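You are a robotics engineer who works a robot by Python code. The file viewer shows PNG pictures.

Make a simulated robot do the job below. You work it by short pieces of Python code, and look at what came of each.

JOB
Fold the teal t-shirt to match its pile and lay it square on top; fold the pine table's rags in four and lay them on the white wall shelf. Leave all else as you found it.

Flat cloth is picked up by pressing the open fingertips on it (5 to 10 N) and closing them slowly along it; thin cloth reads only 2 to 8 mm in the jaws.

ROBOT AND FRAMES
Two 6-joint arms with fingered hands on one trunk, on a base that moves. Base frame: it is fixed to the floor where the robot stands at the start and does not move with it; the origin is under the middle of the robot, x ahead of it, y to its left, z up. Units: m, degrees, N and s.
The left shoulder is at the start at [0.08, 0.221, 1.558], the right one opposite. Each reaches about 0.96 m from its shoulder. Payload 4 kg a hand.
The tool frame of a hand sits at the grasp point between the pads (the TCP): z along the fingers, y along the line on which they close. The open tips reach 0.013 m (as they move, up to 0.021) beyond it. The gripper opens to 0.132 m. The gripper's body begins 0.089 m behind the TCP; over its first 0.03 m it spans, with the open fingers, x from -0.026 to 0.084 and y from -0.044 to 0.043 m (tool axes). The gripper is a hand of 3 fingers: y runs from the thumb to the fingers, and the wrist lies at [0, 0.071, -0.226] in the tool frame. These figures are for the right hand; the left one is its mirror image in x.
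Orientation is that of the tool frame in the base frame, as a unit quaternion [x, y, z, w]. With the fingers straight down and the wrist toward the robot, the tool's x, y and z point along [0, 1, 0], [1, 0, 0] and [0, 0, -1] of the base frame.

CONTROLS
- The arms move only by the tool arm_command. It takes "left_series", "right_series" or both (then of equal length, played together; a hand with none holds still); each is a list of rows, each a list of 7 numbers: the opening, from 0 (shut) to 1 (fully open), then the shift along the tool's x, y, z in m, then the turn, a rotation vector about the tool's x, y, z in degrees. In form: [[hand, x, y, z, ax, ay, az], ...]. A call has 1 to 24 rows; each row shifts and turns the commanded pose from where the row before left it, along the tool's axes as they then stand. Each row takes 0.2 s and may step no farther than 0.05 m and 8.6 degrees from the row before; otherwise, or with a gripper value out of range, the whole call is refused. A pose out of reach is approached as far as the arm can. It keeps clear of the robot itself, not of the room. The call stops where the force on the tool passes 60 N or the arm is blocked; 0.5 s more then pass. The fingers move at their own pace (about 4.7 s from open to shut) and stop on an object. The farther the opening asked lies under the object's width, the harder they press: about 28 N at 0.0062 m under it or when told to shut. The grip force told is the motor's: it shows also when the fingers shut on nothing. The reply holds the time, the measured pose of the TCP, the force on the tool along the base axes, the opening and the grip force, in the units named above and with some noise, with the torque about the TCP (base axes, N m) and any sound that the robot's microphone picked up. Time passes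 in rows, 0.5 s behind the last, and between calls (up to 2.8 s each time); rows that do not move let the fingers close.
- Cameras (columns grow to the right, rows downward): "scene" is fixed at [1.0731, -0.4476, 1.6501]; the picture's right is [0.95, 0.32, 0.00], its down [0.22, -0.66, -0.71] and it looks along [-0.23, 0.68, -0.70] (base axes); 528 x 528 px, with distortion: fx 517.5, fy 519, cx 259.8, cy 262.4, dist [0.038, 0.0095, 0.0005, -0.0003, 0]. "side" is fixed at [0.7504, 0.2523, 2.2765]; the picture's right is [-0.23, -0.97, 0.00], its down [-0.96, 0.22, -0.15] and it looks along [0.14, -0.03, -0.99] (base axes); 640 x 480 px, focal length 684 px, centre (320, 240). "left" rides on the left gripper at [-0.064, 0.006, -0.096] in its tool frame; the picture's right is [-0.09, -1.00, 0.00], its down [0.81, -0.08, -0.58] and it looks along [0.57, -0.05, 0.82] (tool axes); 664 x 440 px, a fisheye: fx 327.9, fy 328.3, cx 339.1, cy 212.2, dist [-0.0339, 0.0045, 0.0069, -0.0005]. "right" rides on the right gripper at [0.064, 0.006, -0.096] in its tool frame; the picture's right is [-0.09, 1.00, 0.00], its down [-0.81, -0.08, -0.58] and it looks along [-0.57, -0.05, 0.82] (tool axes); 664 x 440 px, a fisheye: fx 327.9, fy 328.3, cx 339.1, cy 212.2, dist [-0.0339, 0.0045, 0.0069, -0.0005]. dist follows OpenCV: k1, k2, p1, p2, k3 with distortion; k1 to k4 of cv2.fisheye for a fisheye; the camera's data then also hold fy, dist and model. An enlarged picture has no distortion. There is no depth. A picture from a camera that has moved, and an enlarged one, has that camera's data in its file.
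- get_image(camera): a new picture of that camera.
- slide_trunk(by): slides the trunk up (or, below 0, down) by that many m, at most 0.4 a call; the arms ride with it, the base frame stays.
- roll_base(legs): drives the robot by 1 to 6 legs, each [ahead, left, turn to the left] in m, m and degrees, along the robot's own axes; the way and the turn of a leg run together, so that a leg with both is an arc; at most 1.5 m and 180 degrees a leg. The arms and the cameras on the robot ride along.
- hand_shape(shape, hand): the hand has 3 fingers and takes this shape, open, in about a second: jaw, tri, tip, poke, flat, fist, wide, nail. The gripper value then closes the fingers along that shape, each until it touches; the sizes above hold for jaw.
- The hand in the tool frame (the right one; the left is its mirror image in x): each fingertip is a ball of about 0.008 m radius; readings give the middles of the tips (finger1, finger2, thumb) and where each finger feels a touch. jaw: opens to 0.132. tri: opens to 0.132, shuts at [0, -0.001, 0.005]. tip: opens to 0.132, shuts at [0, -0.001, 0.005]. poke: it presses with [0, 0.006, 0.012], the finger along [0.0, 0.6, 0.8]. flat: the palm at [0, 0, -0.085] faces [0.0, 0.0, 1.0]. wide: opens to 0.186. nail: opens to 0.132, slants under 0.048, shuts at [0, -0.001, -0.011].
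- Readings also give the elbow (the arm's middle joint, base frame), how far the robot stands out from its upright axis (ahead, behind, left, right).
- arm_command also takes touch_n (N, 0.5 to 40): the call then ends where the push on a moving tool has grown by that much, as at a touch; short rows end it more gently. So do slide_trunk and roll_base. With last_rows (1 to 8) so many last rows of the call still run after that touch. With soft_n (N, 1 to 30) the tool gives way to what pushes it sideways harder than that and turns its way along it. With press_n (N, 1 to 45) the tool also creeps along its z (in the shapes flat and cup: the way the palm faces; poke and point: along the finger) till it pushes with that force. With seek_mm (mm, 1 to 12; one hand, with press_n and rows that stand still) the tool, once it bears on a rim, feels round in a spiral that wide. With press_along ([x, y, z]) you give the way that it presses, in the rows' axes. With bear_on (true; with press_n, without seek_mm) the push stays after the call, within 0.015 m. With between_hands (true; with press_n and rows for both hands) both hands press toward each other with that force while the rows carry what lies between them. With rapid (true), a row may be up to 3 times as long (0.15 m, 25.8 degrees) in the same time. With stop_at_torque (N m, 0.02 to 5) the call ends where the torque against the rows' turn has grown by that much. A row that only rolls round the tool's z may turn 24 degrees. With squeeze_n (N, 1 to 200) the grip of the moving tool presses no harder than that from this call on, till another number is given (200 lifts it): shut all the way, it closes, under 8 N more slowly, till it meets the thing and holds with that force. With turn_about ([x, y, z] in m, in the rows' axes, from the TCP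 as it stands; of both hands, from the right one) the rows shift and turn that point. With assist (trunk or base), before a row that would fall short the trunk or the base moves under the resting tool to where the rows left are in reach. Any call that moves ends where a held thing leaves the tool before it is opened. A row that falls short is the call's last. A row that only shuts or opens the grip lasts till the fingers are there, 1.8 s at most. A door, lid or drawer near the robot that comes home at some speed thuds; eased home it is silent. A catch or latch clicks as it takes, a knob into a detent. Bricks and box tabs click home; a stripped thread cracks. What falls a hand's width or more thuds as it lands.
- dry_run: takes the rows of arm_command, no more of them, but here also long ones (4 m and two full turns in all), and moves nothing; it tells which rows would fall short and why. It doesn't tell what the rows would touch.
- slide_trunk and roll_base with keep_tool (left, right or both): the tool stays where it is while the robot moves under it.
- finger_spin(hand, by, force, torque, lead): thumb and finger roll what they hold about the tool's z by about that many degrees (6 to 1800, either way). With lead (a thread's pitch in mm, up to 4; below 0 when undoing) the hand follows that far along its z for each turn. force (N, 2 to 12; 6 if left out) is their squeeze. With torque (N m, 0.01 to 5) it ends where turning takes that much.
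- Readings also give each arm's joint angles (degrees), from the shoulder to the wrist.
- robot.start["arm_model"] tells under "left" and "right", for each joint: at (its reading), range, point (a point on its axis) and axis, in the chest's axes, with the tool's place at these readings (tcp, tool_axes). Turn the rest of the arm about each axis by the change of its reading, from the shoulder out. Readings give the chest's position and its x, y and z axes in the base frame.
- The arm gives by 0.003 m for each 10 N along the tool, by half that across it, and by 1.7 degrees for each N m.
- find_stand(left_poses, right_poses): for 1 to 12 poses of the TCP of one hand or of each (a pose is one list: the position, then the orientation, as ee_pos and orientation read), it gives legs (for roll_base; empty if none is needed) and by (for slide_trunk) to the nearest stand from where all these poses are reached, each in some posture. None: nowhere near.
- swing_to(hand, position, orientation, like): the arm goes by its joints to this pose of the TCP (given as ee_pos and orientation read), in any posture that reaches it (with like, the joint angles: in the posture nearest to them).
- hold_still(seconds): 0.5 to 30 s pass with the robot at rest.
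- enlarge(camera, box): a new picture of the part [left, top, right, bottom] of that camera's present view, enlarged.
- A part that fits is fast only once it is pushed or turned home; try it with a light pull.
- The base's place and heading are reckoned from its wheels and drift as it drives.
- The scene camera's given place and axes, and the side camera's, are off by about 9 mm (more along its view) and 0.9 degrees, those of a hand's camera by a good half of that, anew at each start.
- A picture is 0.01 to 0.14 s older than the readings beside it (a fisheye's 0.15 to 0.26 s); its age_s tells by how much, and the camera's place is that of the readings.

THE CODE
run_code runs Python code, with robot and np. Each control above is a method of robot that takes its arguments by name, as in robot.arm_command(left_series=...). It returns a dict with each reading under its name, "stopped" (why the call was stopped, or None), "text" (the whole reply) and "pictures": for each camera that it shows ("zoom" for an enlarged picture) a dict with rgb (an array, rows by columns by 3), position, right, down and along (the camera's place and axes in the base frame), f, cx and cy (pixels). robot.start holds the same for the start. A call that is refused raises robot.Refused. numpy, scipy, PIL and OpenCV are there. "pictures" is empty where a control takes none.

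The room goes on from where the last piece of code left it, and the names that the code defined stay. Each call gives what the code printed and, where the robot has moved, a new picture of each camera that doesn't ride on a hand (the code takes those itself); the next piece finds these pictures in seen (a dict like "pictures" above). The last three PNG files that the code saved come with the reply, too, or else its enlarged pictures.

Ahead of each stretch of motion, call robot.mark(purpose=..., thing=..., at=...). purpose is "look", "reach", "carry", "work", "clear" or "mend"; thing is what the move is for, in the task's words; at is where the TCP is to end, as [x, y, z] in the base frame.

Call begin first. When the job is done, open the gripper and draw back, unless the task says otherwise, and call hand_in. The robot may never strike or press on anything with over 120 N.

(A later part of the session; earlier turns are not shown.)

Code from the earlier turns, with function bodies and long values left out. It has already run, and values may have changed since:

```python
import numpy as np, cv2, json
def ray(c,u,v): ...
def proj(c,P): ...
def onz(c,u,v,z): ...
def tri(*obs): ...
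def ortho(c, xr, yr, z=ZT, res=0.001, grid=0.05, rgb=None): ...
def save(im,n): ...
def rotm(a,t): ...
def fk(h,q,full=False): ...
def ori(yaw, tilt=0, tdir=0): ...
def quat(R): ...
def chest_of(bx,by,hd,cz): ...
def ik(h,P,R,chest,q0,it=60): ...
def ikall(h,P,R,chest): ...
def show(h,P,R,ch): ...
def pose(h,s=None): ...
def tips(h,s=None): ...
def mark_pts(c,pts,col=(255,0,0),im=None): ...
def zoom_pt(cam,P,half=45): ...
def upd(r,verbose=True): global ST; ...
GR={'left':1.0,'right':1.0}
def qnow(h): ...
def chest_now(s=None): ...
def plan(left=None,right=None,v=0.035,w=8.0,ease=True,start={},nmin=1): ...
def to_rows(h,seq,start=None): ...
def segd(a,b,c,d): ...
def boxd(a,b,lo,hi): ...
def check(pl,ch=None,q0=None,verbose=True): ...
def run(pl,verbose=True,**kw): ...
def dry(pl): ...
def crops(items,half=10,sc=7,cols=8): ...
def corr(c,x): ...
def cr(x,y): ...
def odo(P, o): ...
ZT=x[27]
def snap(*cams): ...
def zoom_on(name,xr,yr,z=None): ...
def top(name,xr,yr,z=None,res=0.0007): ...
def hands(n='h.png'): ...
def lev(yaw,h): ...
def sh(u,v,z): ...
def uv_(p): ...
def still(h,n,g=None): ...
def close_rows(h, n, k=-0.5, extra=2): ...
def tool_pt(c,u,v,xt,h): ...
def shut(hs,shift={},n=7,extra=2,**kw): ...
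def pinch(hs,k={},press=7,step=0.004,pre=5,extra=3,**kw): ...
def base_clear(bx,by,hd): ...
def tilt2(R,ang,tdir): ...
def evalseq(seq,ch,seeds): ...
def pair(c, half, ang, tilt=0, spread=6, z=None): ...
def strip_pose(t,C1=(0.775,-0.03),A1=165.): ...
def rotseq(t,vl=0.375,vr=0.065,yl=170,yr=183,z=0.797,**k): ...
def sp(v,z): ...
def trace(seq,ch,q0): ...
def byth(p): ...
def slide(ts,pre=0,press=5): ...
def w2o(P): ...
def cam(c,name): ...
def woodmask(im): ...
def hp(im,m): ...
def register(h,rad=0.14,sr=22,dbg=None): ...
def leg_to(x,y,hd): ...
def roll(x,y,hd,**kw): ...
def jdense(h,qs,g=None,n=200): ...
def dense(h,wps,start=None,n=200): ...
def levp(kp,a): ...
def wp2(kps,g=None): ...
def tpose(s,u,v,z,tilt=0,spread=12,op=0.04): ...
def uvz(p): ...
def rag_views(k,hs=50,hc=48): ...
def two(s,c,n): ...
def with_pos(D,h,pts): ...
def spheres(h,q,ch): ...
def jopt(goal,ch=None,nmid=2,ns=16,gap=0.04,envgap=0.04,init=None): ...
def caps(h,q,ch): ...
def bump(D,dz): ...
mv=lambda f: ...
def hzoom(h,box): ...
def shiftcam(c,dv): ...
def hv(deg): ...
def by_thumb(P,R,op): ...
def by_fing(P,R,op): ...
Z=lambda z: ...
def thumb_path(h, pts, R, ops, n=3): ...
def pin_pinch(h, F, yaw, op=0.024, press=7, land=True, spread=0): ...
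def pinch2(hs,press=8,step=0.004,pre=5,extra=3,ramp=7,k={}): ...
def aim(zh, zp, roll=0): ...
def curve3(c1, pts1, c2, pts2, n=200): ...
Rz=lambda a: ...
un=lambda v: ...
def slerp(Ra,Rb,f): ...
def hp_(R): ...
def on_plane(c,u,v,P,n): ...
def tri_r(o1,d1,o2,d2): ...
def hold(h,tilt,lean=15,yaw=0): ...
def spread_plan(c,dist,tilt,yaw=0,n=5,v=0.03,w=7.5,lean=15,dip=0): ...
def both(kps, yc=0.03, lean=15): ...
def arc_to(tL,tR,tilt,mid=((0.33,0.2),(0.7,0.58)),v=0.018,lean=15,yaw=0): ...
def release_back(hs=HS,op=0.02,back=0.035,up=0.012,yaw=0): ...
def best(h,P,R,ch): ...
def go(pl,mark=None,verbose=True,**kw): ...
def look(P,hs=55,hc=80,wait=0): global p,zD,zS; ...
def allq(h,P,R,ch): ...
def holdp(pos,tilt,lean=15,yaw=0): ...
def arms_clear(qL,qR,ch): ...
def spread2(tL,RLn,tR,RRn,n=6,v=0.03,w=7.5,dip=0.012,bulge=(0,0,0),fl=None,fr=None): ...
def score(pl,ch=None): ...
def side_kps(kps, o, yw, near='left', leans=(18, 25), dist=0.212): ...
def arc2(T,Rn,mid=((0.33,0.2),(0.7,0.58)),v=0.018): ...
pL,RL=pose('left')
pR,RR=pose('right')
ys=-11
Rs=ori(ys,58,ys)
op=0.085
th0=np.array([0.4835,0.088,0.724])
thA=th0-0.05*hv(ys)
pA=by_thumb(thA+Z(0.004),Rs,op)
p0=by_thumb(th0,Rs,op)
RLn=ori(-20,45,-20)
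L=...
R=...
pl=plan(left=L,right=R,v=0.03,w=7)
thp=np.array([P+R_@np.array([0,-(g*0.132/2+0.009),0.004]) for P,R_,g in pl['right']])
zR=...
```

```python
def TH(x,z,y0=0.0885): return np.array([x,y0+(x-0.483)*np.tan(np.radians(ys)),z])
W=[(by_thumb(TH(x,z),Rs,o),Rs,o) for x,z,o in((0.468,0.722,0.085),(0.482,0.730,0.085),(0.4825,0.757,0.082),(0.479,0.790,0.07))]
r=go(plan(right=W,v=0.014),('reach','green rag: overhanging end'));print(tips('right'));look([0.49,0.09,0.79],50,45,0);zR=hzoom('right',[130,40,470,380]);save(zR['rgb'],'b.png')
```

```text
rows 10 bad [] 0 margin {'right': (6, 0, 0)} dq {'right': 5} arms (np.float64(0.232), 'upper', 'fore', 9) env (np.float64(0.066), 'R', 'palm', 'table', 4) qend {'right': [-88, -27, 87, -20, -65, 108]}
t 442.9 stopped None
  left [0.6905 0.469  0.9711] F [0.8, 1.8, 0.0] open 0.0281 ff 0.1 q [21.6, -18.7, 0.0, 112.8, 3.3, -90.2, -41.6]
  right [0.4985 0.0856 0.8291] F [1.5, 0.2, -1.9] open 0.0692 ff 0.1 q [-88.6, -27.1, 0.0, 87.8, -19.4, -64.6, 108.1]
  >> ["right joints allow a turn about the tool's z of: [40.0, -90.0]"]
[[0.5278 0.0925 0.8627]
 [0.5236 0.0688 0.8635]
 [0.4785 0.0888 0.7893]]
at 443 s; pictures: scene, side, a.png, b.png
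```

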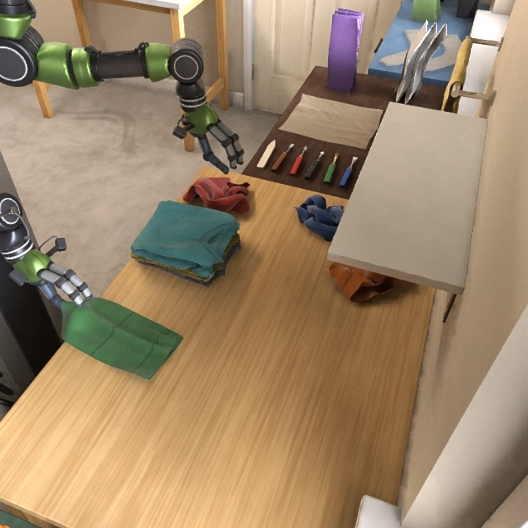

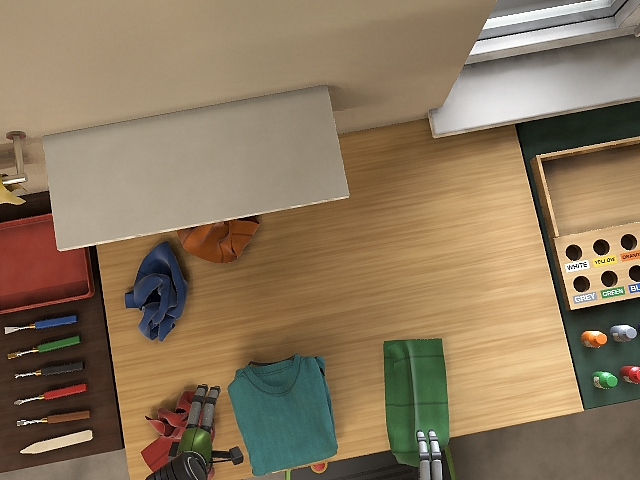

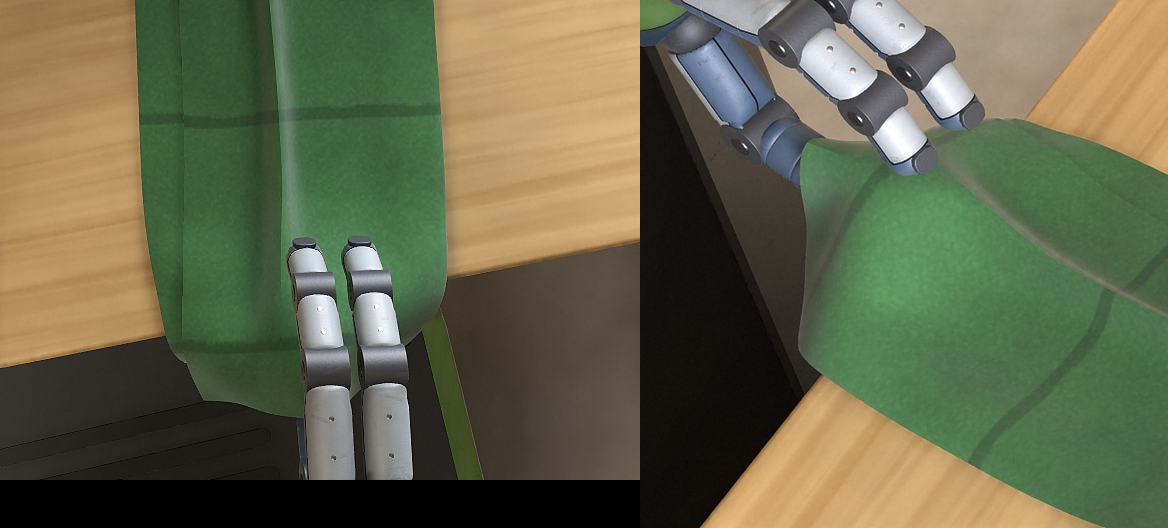

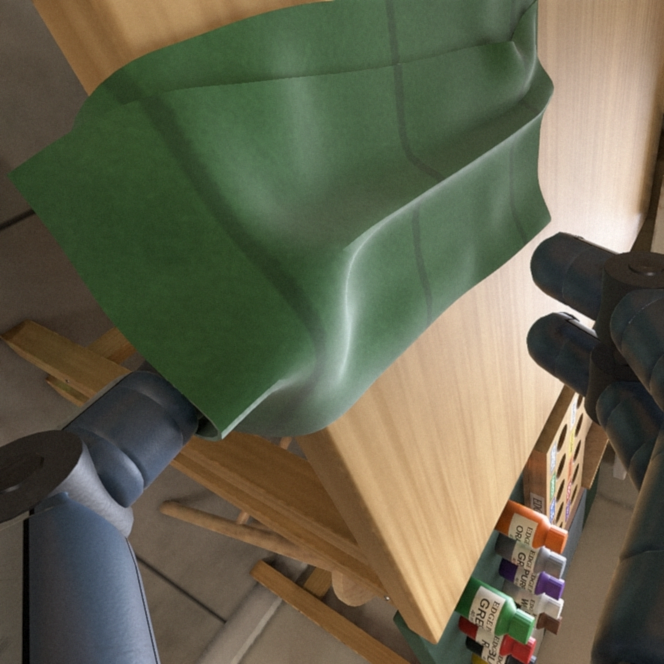

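```python
t0_=tips('right')[2];ops=[0.064,0.058,0.052,0.046,0.040,0.034,0.028,0.022,0.016,0.010,0.004,0,0,0]
seq=[]
for i,o in enumerate(ops):
    oo=ops[max(i-1,0)] if i else 0.068   # the fingers lag by about a row
    seq.append((by_thumb(t0_+Z(0.006*min(1,i/6))+hv(ys)*-0.002,Rs,oo),Rs,o/0.132))
r=go({'right':seq},('reach','green rag: overhanging end'));print(tips('right'));look([0.49,0.09,0.79],50,45,0);zR=hzoom('right',[130,40,470,380]);save(zR['rgb'],'b.png')
```

```text
rows 14 bad [] 0 margin {'right': (11, 0, 12)} dq {'right': 1} arms (np.float64(0.232), 'upper', 'fore', 0) env (np.float64(0.095), 'L', 'fing', 'red', 0) qend {'right': [-96, -24, 81, -19, -64, 116]}
t 446.5 stopped None
  left [0.6906 0.4692 0.971 ] F [0.6, 1.7, -0.5] open 0.0281 ff 0.0 q [21.6, -18.7, 0.0, 112.8, 3.3, -90.1, -41.6]
  right [0.4785 0.0892 0.8045] F [1.5, -0.2, -1.5] open 0.0 ff 27.8 q [-97.0, -23.6, 0.0, 80.4, -19.5, -63.9, 117.8]
  >> ["right joints allow a turn about the tool's z of: [30.0, -120.0]"]
[[0.4899 0.099  0.8077]
 [0.4845 0.076  0.806 ]
 [0.4788 0.0893 0.7948]]
at 447 s; pictures: scene, side, a.png, b.png
```

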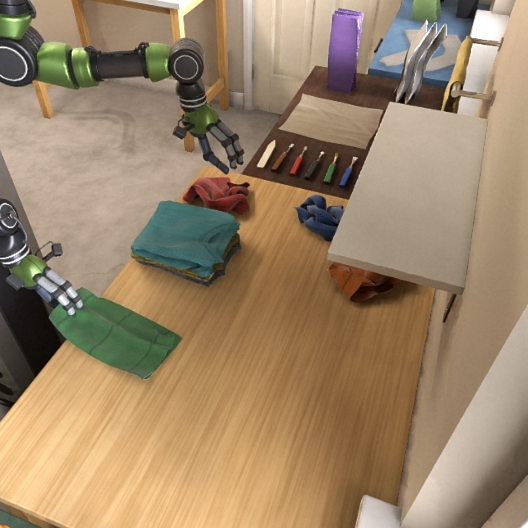

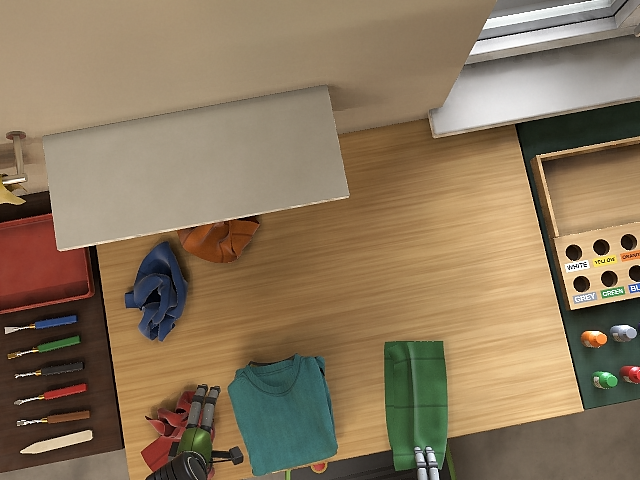

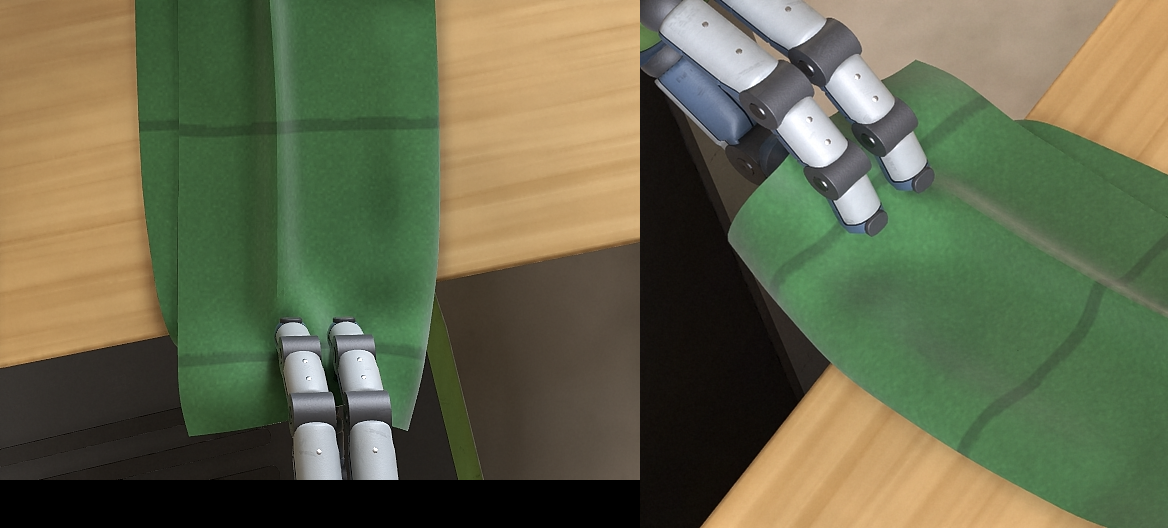

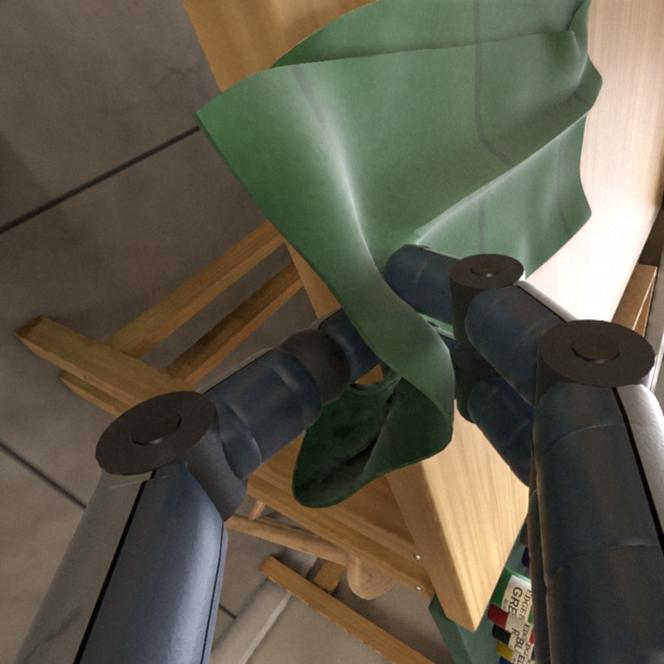

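```python
zR=hzoom('right',[260,160,390,310]);save(np.uint8(np.clip(zR['rgb'].astype(float)*1.8,0,255)),'b.png');p=hands('c.png');zL=cam(robot.enlarge(camera='left',box=[480,0,664,200])['pictures']['zoom'],'left');print(proj(p['left'],pose('right')[0]));save(zL['rgb'],'a.png')
```

```text
[[ 629.4567 -321.9676]]
at 447 s; pictures: b.png, c.png, a.png
```

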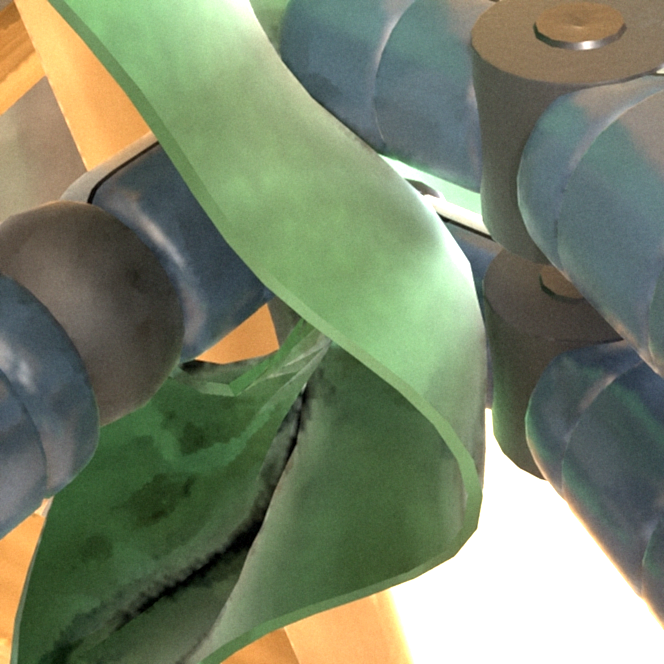

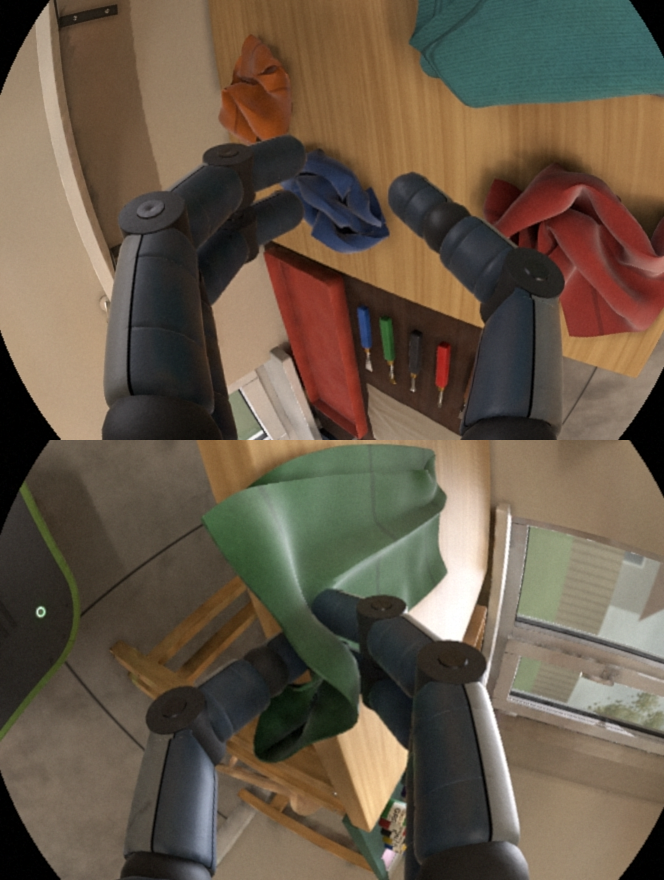

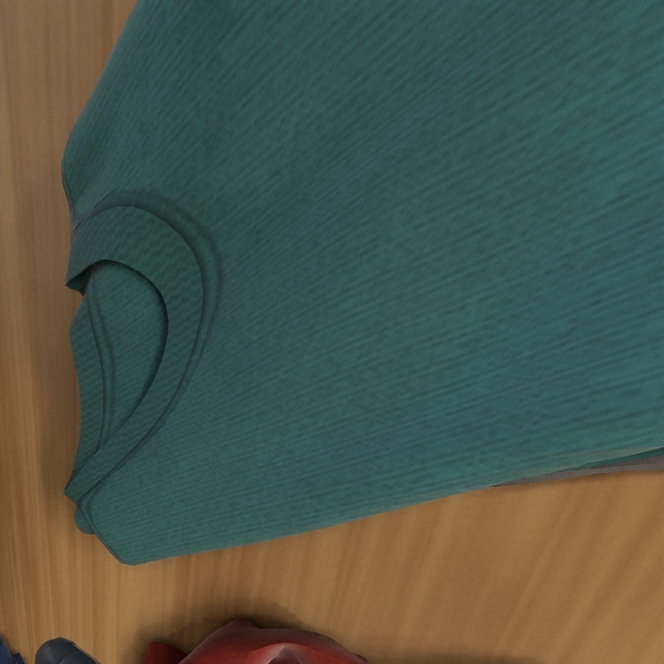

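```python
t0_=tips('right')[2]
W=[(by_thumb(t0_+[-0.001,0,-0.002],Rs,0.03),Rs,0.04),(by_thumb(TH(0.474,0.775),Rs,0.065),Rs,0.075),(by_thumb(TH(0.466,0.745),Rs,0.088),Rs,0.095),(by_thumb(TH(0.462,0.712),Rs,0.10),Rs,0.10)]
pl=plan(right=W,v=0.0055,ease=False)
print(np.array([P+R_@np.array([0,(g*0.132/2+0.008),0.005]) for P,R_,g in pl['right']]).round(3)[::2], len(pl['right']))
r=go(pl,('mend','green rag: overhanging end'));print(tips('right'));look([0.48,0.09,0.77],50,45,0.5);zR=hzoom('right',[130,40,470,380]);save(zR['rgb'],'b.png')
```

```text
[[0.5   0.085 0.83 ]
 [0.517 0.082 0.851]
 [0.525 0.08  0.851]
 [0.524 0.081 0.84 ]
 [0.524 0.08  0.832]
 [0.524 0.081 0.821]
 [0.524 0.081 0.811]] 13
rows 13 bad [] 0 margin {'right': (12, 0, 0)} dq {'right': 2} arms (np.float64(0.234), 'upper', 'wrist', 1) env (np.float64(0.074), 'R', 'palm', 'table', 12) qend {'right': [-91, -19, 69, -21, -55, 115]}
t 450.1 stopped None
  left [0.6906 0.4693 0.971 ] F [0.5, 1.9, -0.1] open 0.0281 ff 0.0 q [21.6, -18.7, 0.0, 112.8, 3.3, -90.2, -41.6]
  right [0.4892 0.0866 0.764 ] F [1.1, 0.6, -1.5] open 0.1011 ff 0.0 q [-92.4, -19.3, 0.0, 68.8, -21.2, -55.9, 116.3]
  >> ["right joints allow a turn about the tool's z of: [30.0, -90.0]"]
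[[0.5257 0.0918 0.8099]
 [0.5209 0.0678 0.8096]
 [0.4615 0.0918 0.7114]]
at 451 s; pictures: scene, side, a.png, b.png
```

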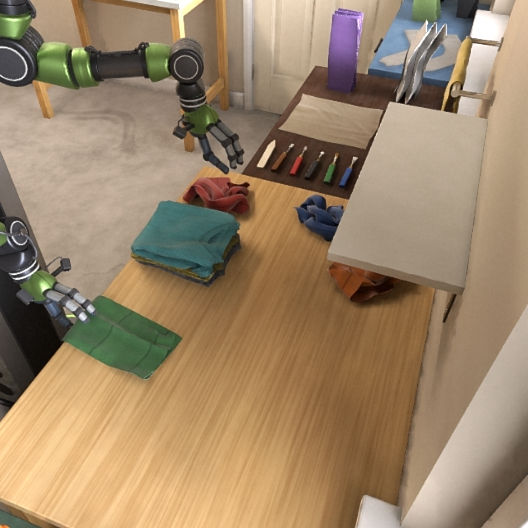

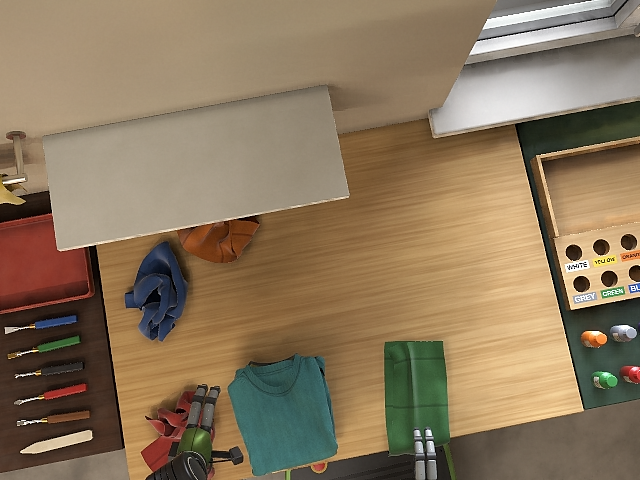

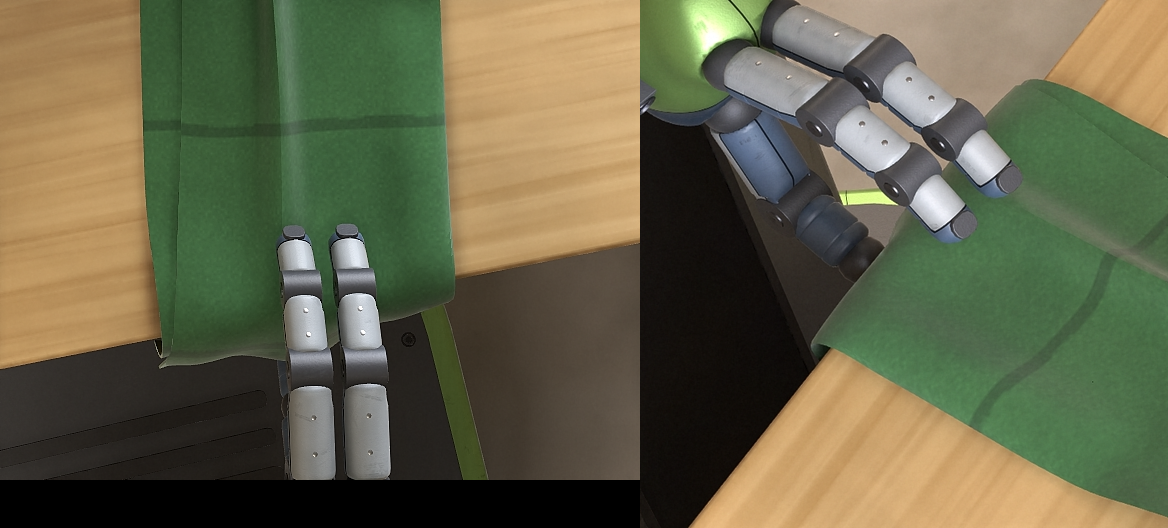

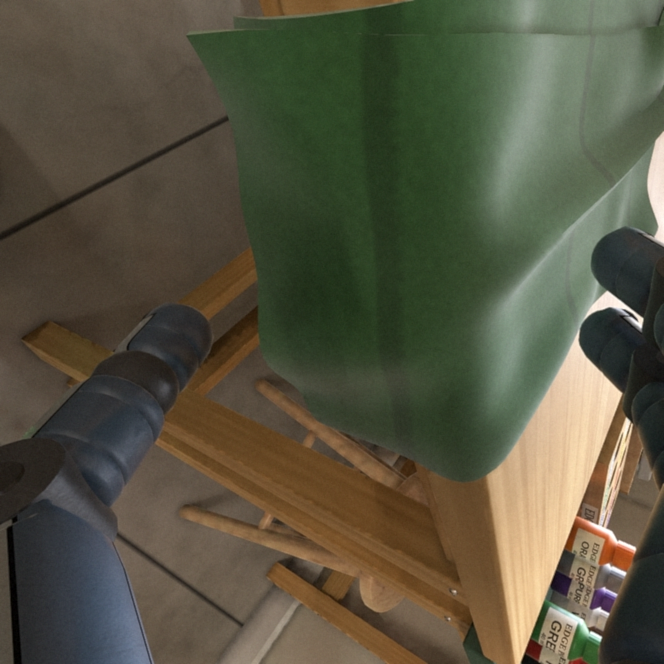

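```python
Rs2=ori(ys,72,ys)
W=[(by_thumb(TH(x,z,0.091),R_,o),R_,o) for x,z,o,R_ in((0.482,0.711,0.092,slerp(Rs,Rs2,0.6)),(0.498,0.720,0.08,Rs2),(0.497,0.737,0.072,Rs2),(0.486,0.745,0.068,Rs2),(0.476,0.757,0.062,Rs2),(0.470,0.775,0.055,Rs2),(0.470,0.795,0.045,Rs2))]
pl=plan(right=W,v=0.008,w=4)
print(np.array([P+R_@np.array([0,(g*0.132/2+0.008),0.005]) for P,R_,g in pl['right']]).round(3)[::2], len(pl['right']))
r=go(pl,('reach','green rag: overhanging end'));print(tips('right'));look([0.48,0.09,0.79],50,45,0);zR=hzoom('right',[130,40,470,380]);save(zR['rgb'],'b.png')
```

```text
[[0.522 0.081 0.807]
 [0.526 0.083 0.81 ]
 [0.527 0.082 0.811]
 [0.52  0.084 0.822]
 [0.506 0.087 0.827]
 [0.496 0.089 0.835]
 [0.49  0.09  0.845]
 [0.49  0.09  0.854]] 15
rows 15 bad [('right', 10, np.float64(0.005)), ('right', 11, np.float64(0.01)), ('right', 12, np.float64(0.013)), ('right', 13, np.float64(0.013))] 5 margin {'right': (0, 0, 9)} dq {'right': 5} arms (np.float64(0.226), 'upper', 'wrist', 14) env (np.float64(0.06), 'R', 'palm', 'table', 3) qend {'right': [-107, -19, 73, -28, -73, 133]}
NOT RUN right hand would fall short: row 10, 11, 13 (row 10: joint 1 at its end (1 is at the shoulder); short by 0.005 m and 0.0 degrees; no clear posture reaches the last pose from here; it does with the base -0.071 m ahead and 0.071 to the left; it does with the tool turned by [3.0, 15.0, 0.0] degrees about the base axes; with assist the robot looks for a place from which the rows are in reach)
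right fingertips at the last pose, as now bent (base frame): [[0.5, 0.1, 0.88], [0.497, 0.076, 0.878], [0.462, 0.095, 0.769]]
[[0.5257 0.0919 0.8098]
 [0.5208 0.0679 0.8095]
 [0.4614 0.0921 0.7115]]
at 451 s; pictures: scene, side, a.png, b.png
```

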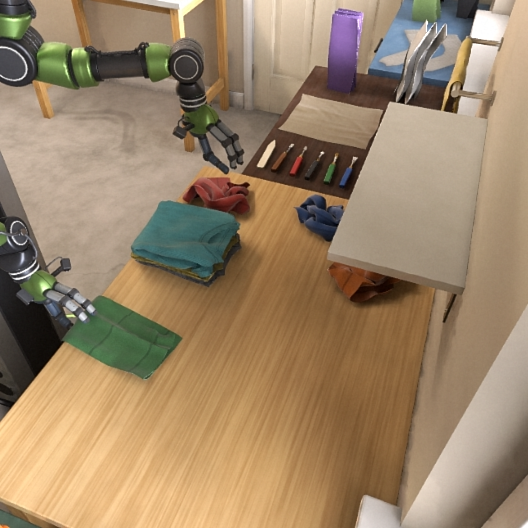

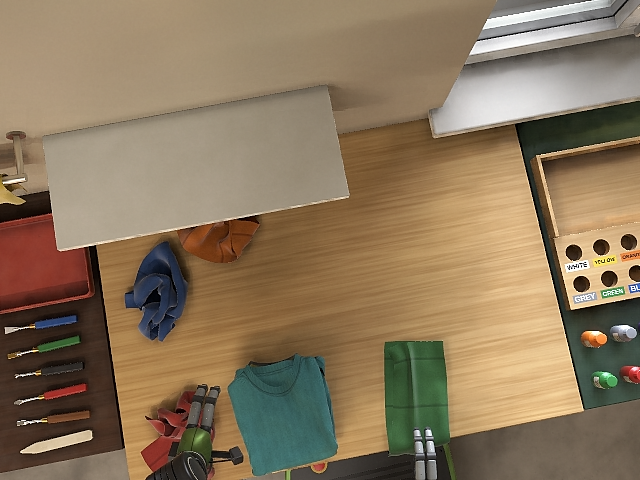

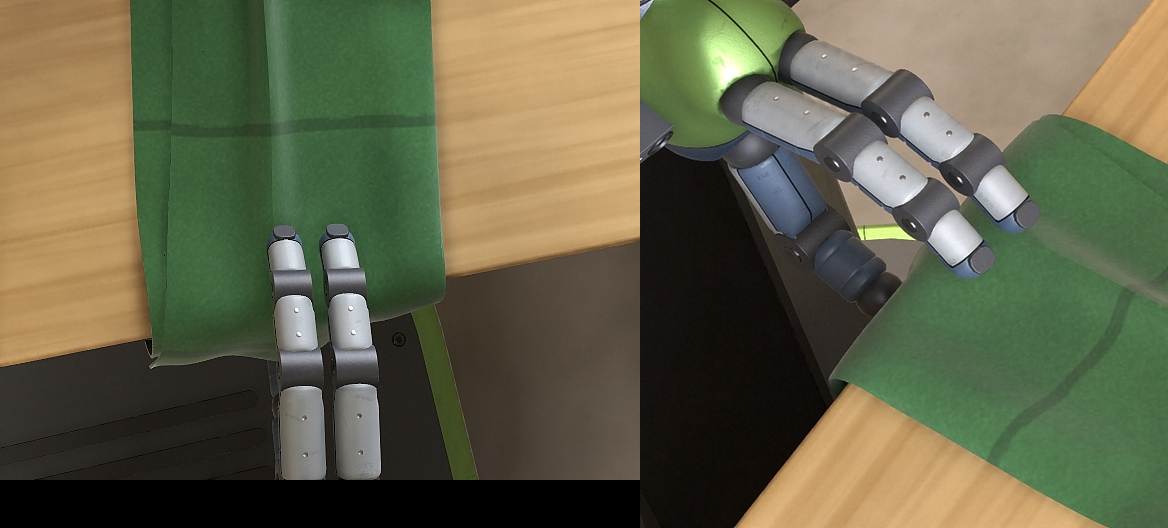

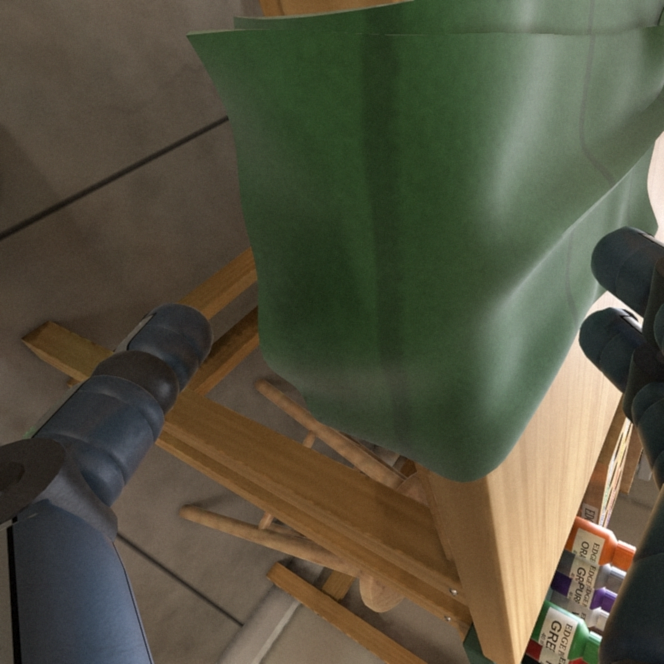

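```python
W=[(by_thumb(TH(x,z,0.091),ori(ys,t,ys),o),ori(ys,t,ys),o) for x,z,o,t in((0.482,0.711,0.092,66),(0.498,0.720,0.08,71),(0.497,0.737,0.072,70),(0.486,0.745,0.070,67),(0.476,0.757,0.066,63),(0.471,0.775,0.058,60),(0.471,0.795,0.046,58))]
pl=plan(right=W,v=0.008,w=4)
print(np.array([P+R_@np.array([0,(g*0.132/2+0.008),0.005]) for P,R_,g in pl['right']]).round(3)[::2], len(pl['right']))
r=go(pl,('reach','green rag: overhanging end'));print(tips('right'));look([0.48,0.09,0.79],50,45,0);zR=hzoom('right',[130,40,470,380]);save(zR['rgb'],'b.png')
```

```text
[[0.523 0.081 0.807]
 [0.524 0.083 0.805]
 [0.529 0.082 0.811]
 [0.524 0.083 0.823]
 [0.515 0.085 0.829]
 [0.509 0.086 0.838]
 [0.505 0.087 0.845]] 14
rows 14 bad [] 0 margin {'right': (10, 0, 4)} dq {'right': 5} arms (np.float64(0.226), 'upper', 'wrist', 13) env (np.float64(0.059), 'R', 'palm', 'table', 3) qend {'right': [-93, -26, 86, -19, -66, 113]}
t 453.8 stopped None
  left [0.6906 0.4691 0.9711] F [0.4, 1.9, -0.2] open 0.0281 ff 0.0 q [21.6, -18.7, 0.0, 112.8, 3.3, -90.1, -41.6]
  right [0.4841 0.0903 0.8242] F [1.2, 0.4, -2.5] open 0.0464 ff 0.1 q [-94.7, -25.7, 0.0, 85.8, -19.1, -66.2, 114.0]
  >> ["right joints allow a turn about the tool's z of: [40.0, -90.0]"]
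[[0.5065 0.0984 0.8478]
 [0.502  0.0743 0.8477]
 [0.4709 0.093  0.7946]]
at 454 s; pictures: scene, side, a.png, b.png
```

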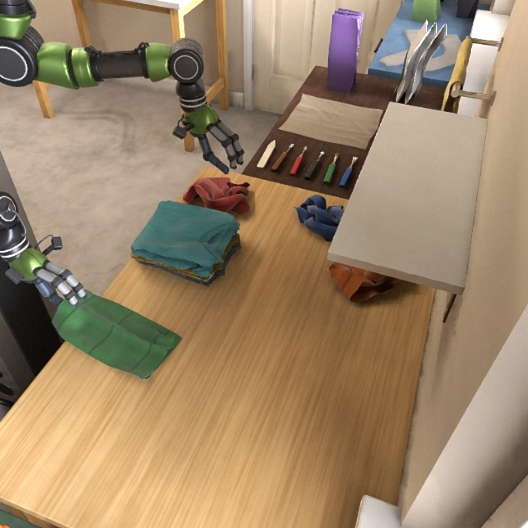

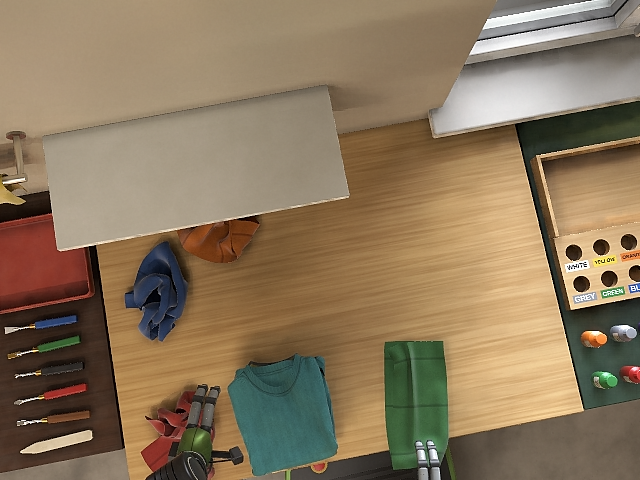

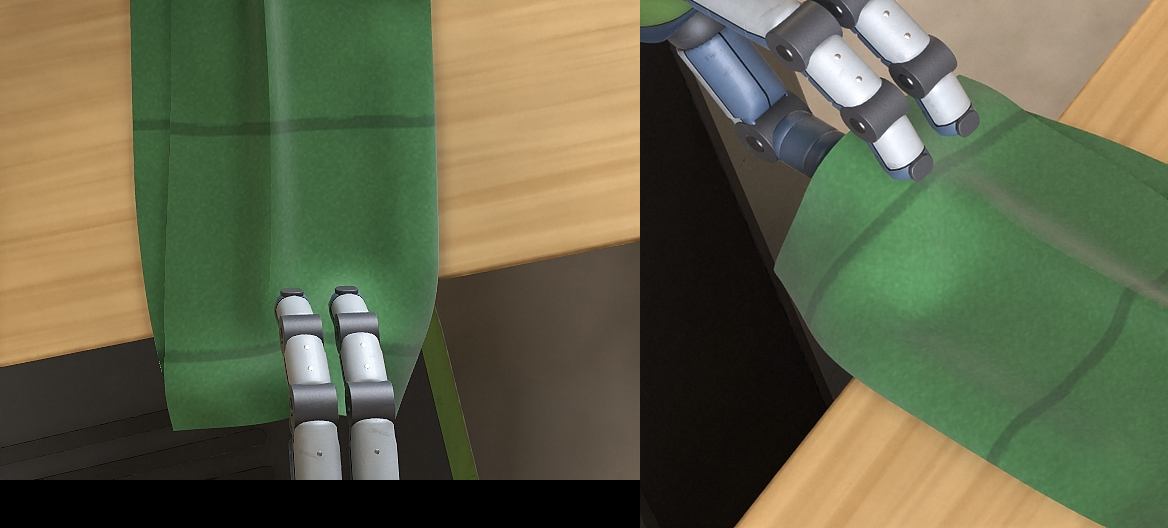

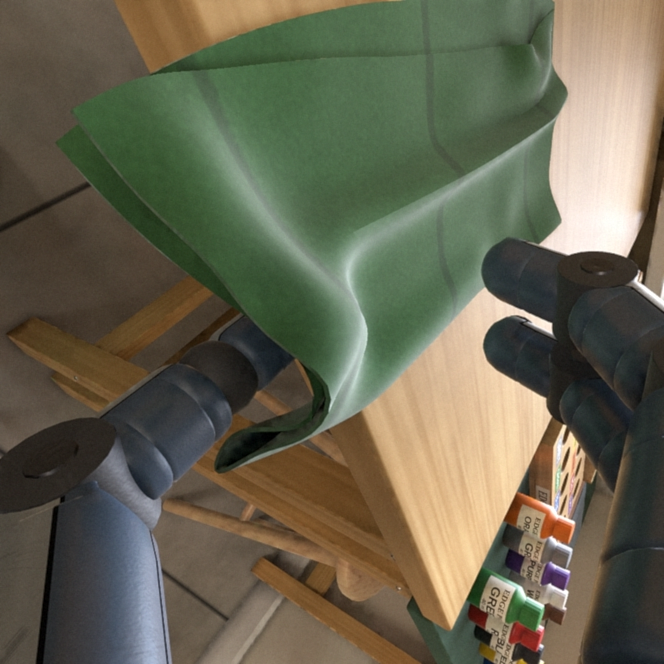

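```python
def close_on_thumb(h,step=0.007,drift=(0,0,0)):
    P,R=pose(h);t0=tips(h)[2];o0=GR[h]*0.132;n=int(np.ceil(o0/step));ops=[o0*(1-i/n) for i in range(1,n+1)]+[0,0];seq=[]
    for i,o in enumerate(ops):
        oo=ops[i-1] if i else o0
        seq.append((by_thumb(t0+np.array(drift)*min(1,(i+1)/n),R,oo),R,o/0.132))
    return {h:seq}
r=go(close_on_thumb('right',drift=0.002*hv(ys)),('reach','green rag: overhanging end'));print(tips('right'));zR=hzoom('right',[130,40,470,380]);save(zR['rgb'],'b.png');save(top('side',(0.44,0.76),(-0.06,0.2),ZT+0.004,0.0005),'a.png')
```

```text
rows 9 bad [] 0 margin {'right': (10, 0, 6)} dq {'right': 1} arms (np.float64(0.227), 'upper', 'wrist', 0) env (np.float64(0.095), 'L', 'fing', 'red', 0) qend {'right': [-97, -23, 80, -19, -64, 117]}
t 456.5 stopped None
  left [0.6906 0.4692 0.9711] F [0.6, 2.0, -0.2] open 0.0281 ff 0.1 q [21.6, -18.7, 0.0, 112.8, 3.3, -90.1, -41.6]
  right [0.4742 0.0928 0.8046] F [1.2, 0.2, -2.2] open 0.0 ff 25.0 q [-98.4, -23.3, 0.0, 80.3, -19.1, -64.3, 118.4]
  >> ["right joints allow a turn about the tool's z of: [30.0, -120.0]"]
[[0.4855 0.1028 0.8058]
 [0.481  0.0795 0.8061]
 [0.4751 0.0928 0.7949]]
at 457 s; pictures: scene, side, b.png, a.png
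```

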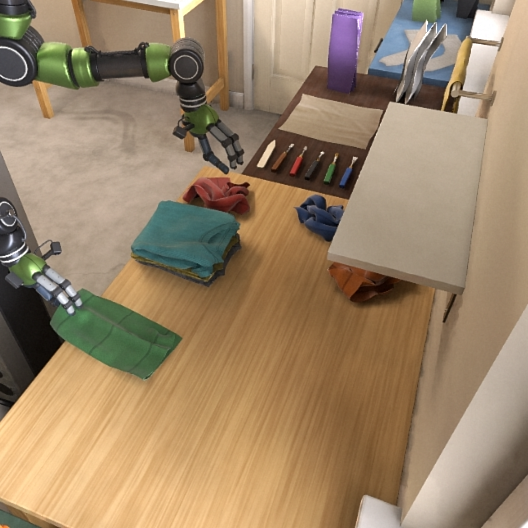

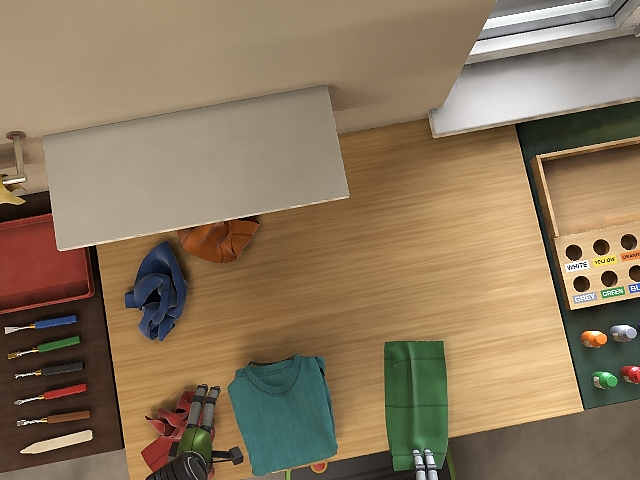

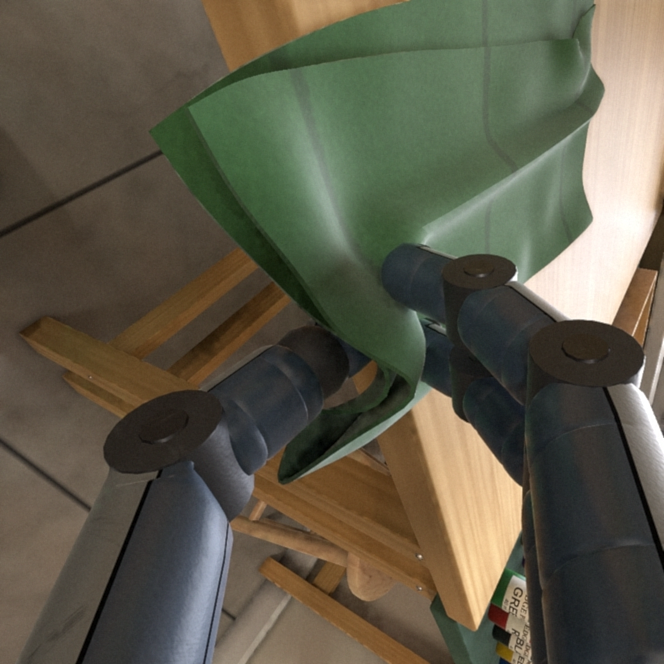

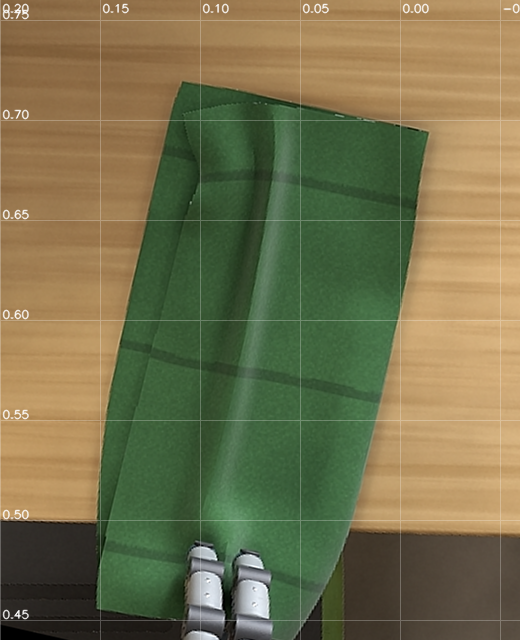

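```python
ys=-12.3;a_=hv(ys);S0=np.array([0.575,0.076,ZT])-0.005*hv(ys+90)
def SP(s,hh): return S0+a_*s+Z(hh)
W=[(SP(s,hh),ori(ys,t,ys),0) for s,hh,t in((-0.08,0.066,46),(-0.035,0.097,32),(0.015,0.094,18),(0.055,0.07,8))]
r=go(plan(right=W,v=0.018,w=6),('work','green rag: second fold'));look([0.62,0.065,0.81],60,60,0);zR=hzoom('right',[130,0,530,400]);save(zR['rgb'],'b.png')
```

```text
rows 13 bad [] 0 margin {'right': (7, 4, 11)} dq {'right': 13} arms (np.float64(0.211), 'upper', 'wrist', 3) env (np.float64(0.095), 'L', 'fing', 'red', 0) qend {'right': [-14, -5, 84, 14, -108, 27]}
t 460.5 stopped None
  left [0.6909 0.4694 0.9709] F [0.6, 2.0, -0.4] open 0.0281 ff 0.1 q [21.6, -18.7, 0.0, 112.8, 3.3, -90.1, -41.6]
  right [0.628  0.0598 0.8523] F [0.3, -0.5, 0.1] open 0.0 ff 28.2 q [-14.3, -5.6, 0.0, 85.4, 14.4, -108.3, 27.3]
  >> ["right joints allow a turn about the tool's z of: [130.0, -200.0]"]
at 461 s; pictures: scene, side, a.png, b.png
```

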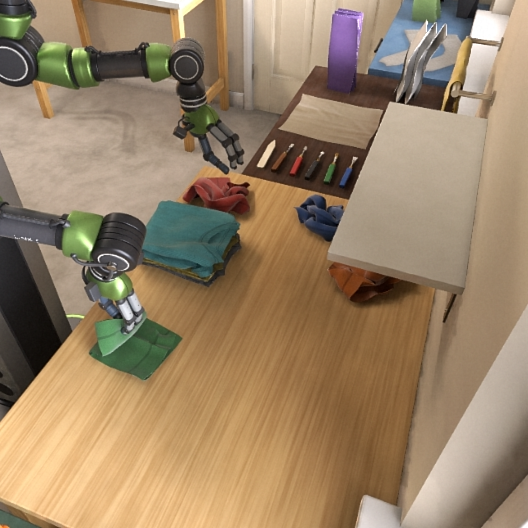

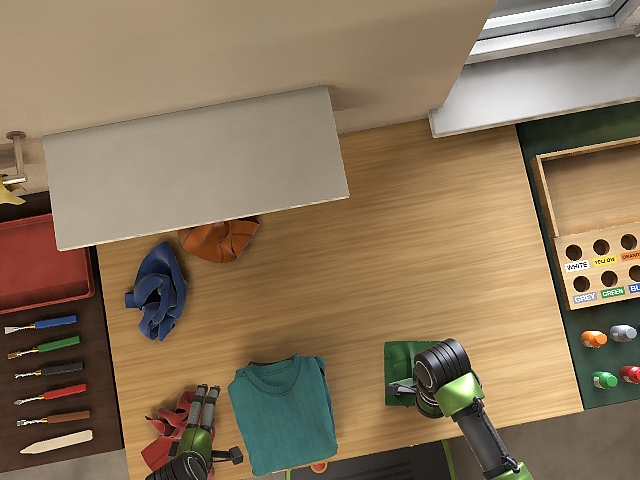

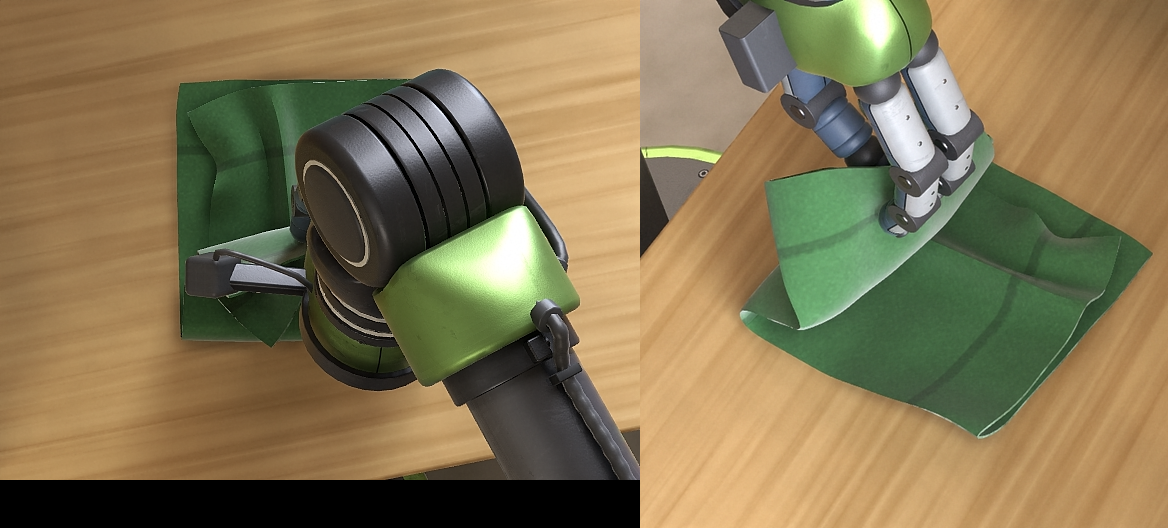

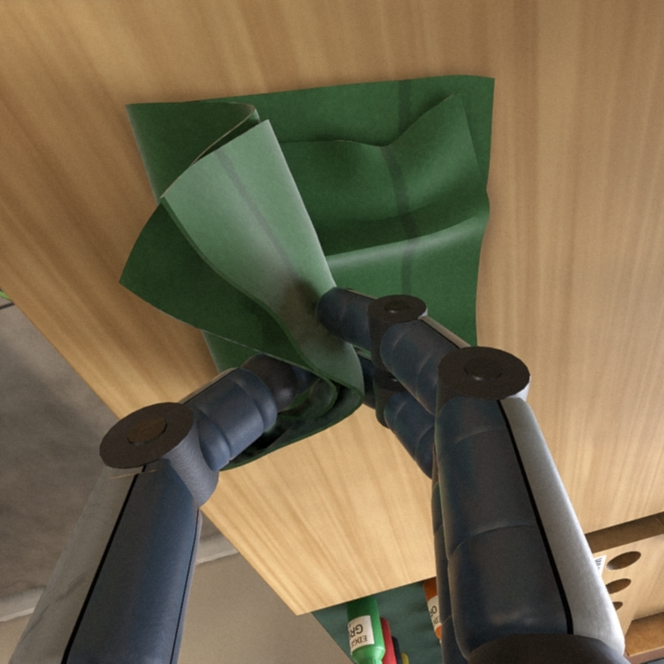

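```python
import inspect
print(pose('right'), qnow('right'))
```

```text
(array([0.628 , 0.0598, 0.8523]), array([[ 0.2099,  0.968 ,  0.1375],
       [ 0.9777, -0.2081, -0.0274],
       [ 0.0021,  0.1402, -0.9901]])) [ -14.3   -5.6   85.4   14.4 -108.3   27.3]
at 461 s; pictures: none, as the robot has not moved
```

```python
look(SP(0.07,0.03),hs=65,hc=90)
print(tips('right'),GR)
save(top('side',(0.5,0.8),(-0.08,0.2),res=0.0005),'c.png')
```

```text
[[0.6364 0.0707 0.8472]
 [0.6307 0.0477 0.8465]
 [0.6239 0.0606 0.8479]] {'left': 0.22727272727272727, 'right': 0.0}
at 461 s; pictures: a.png, b.png, c.png
```

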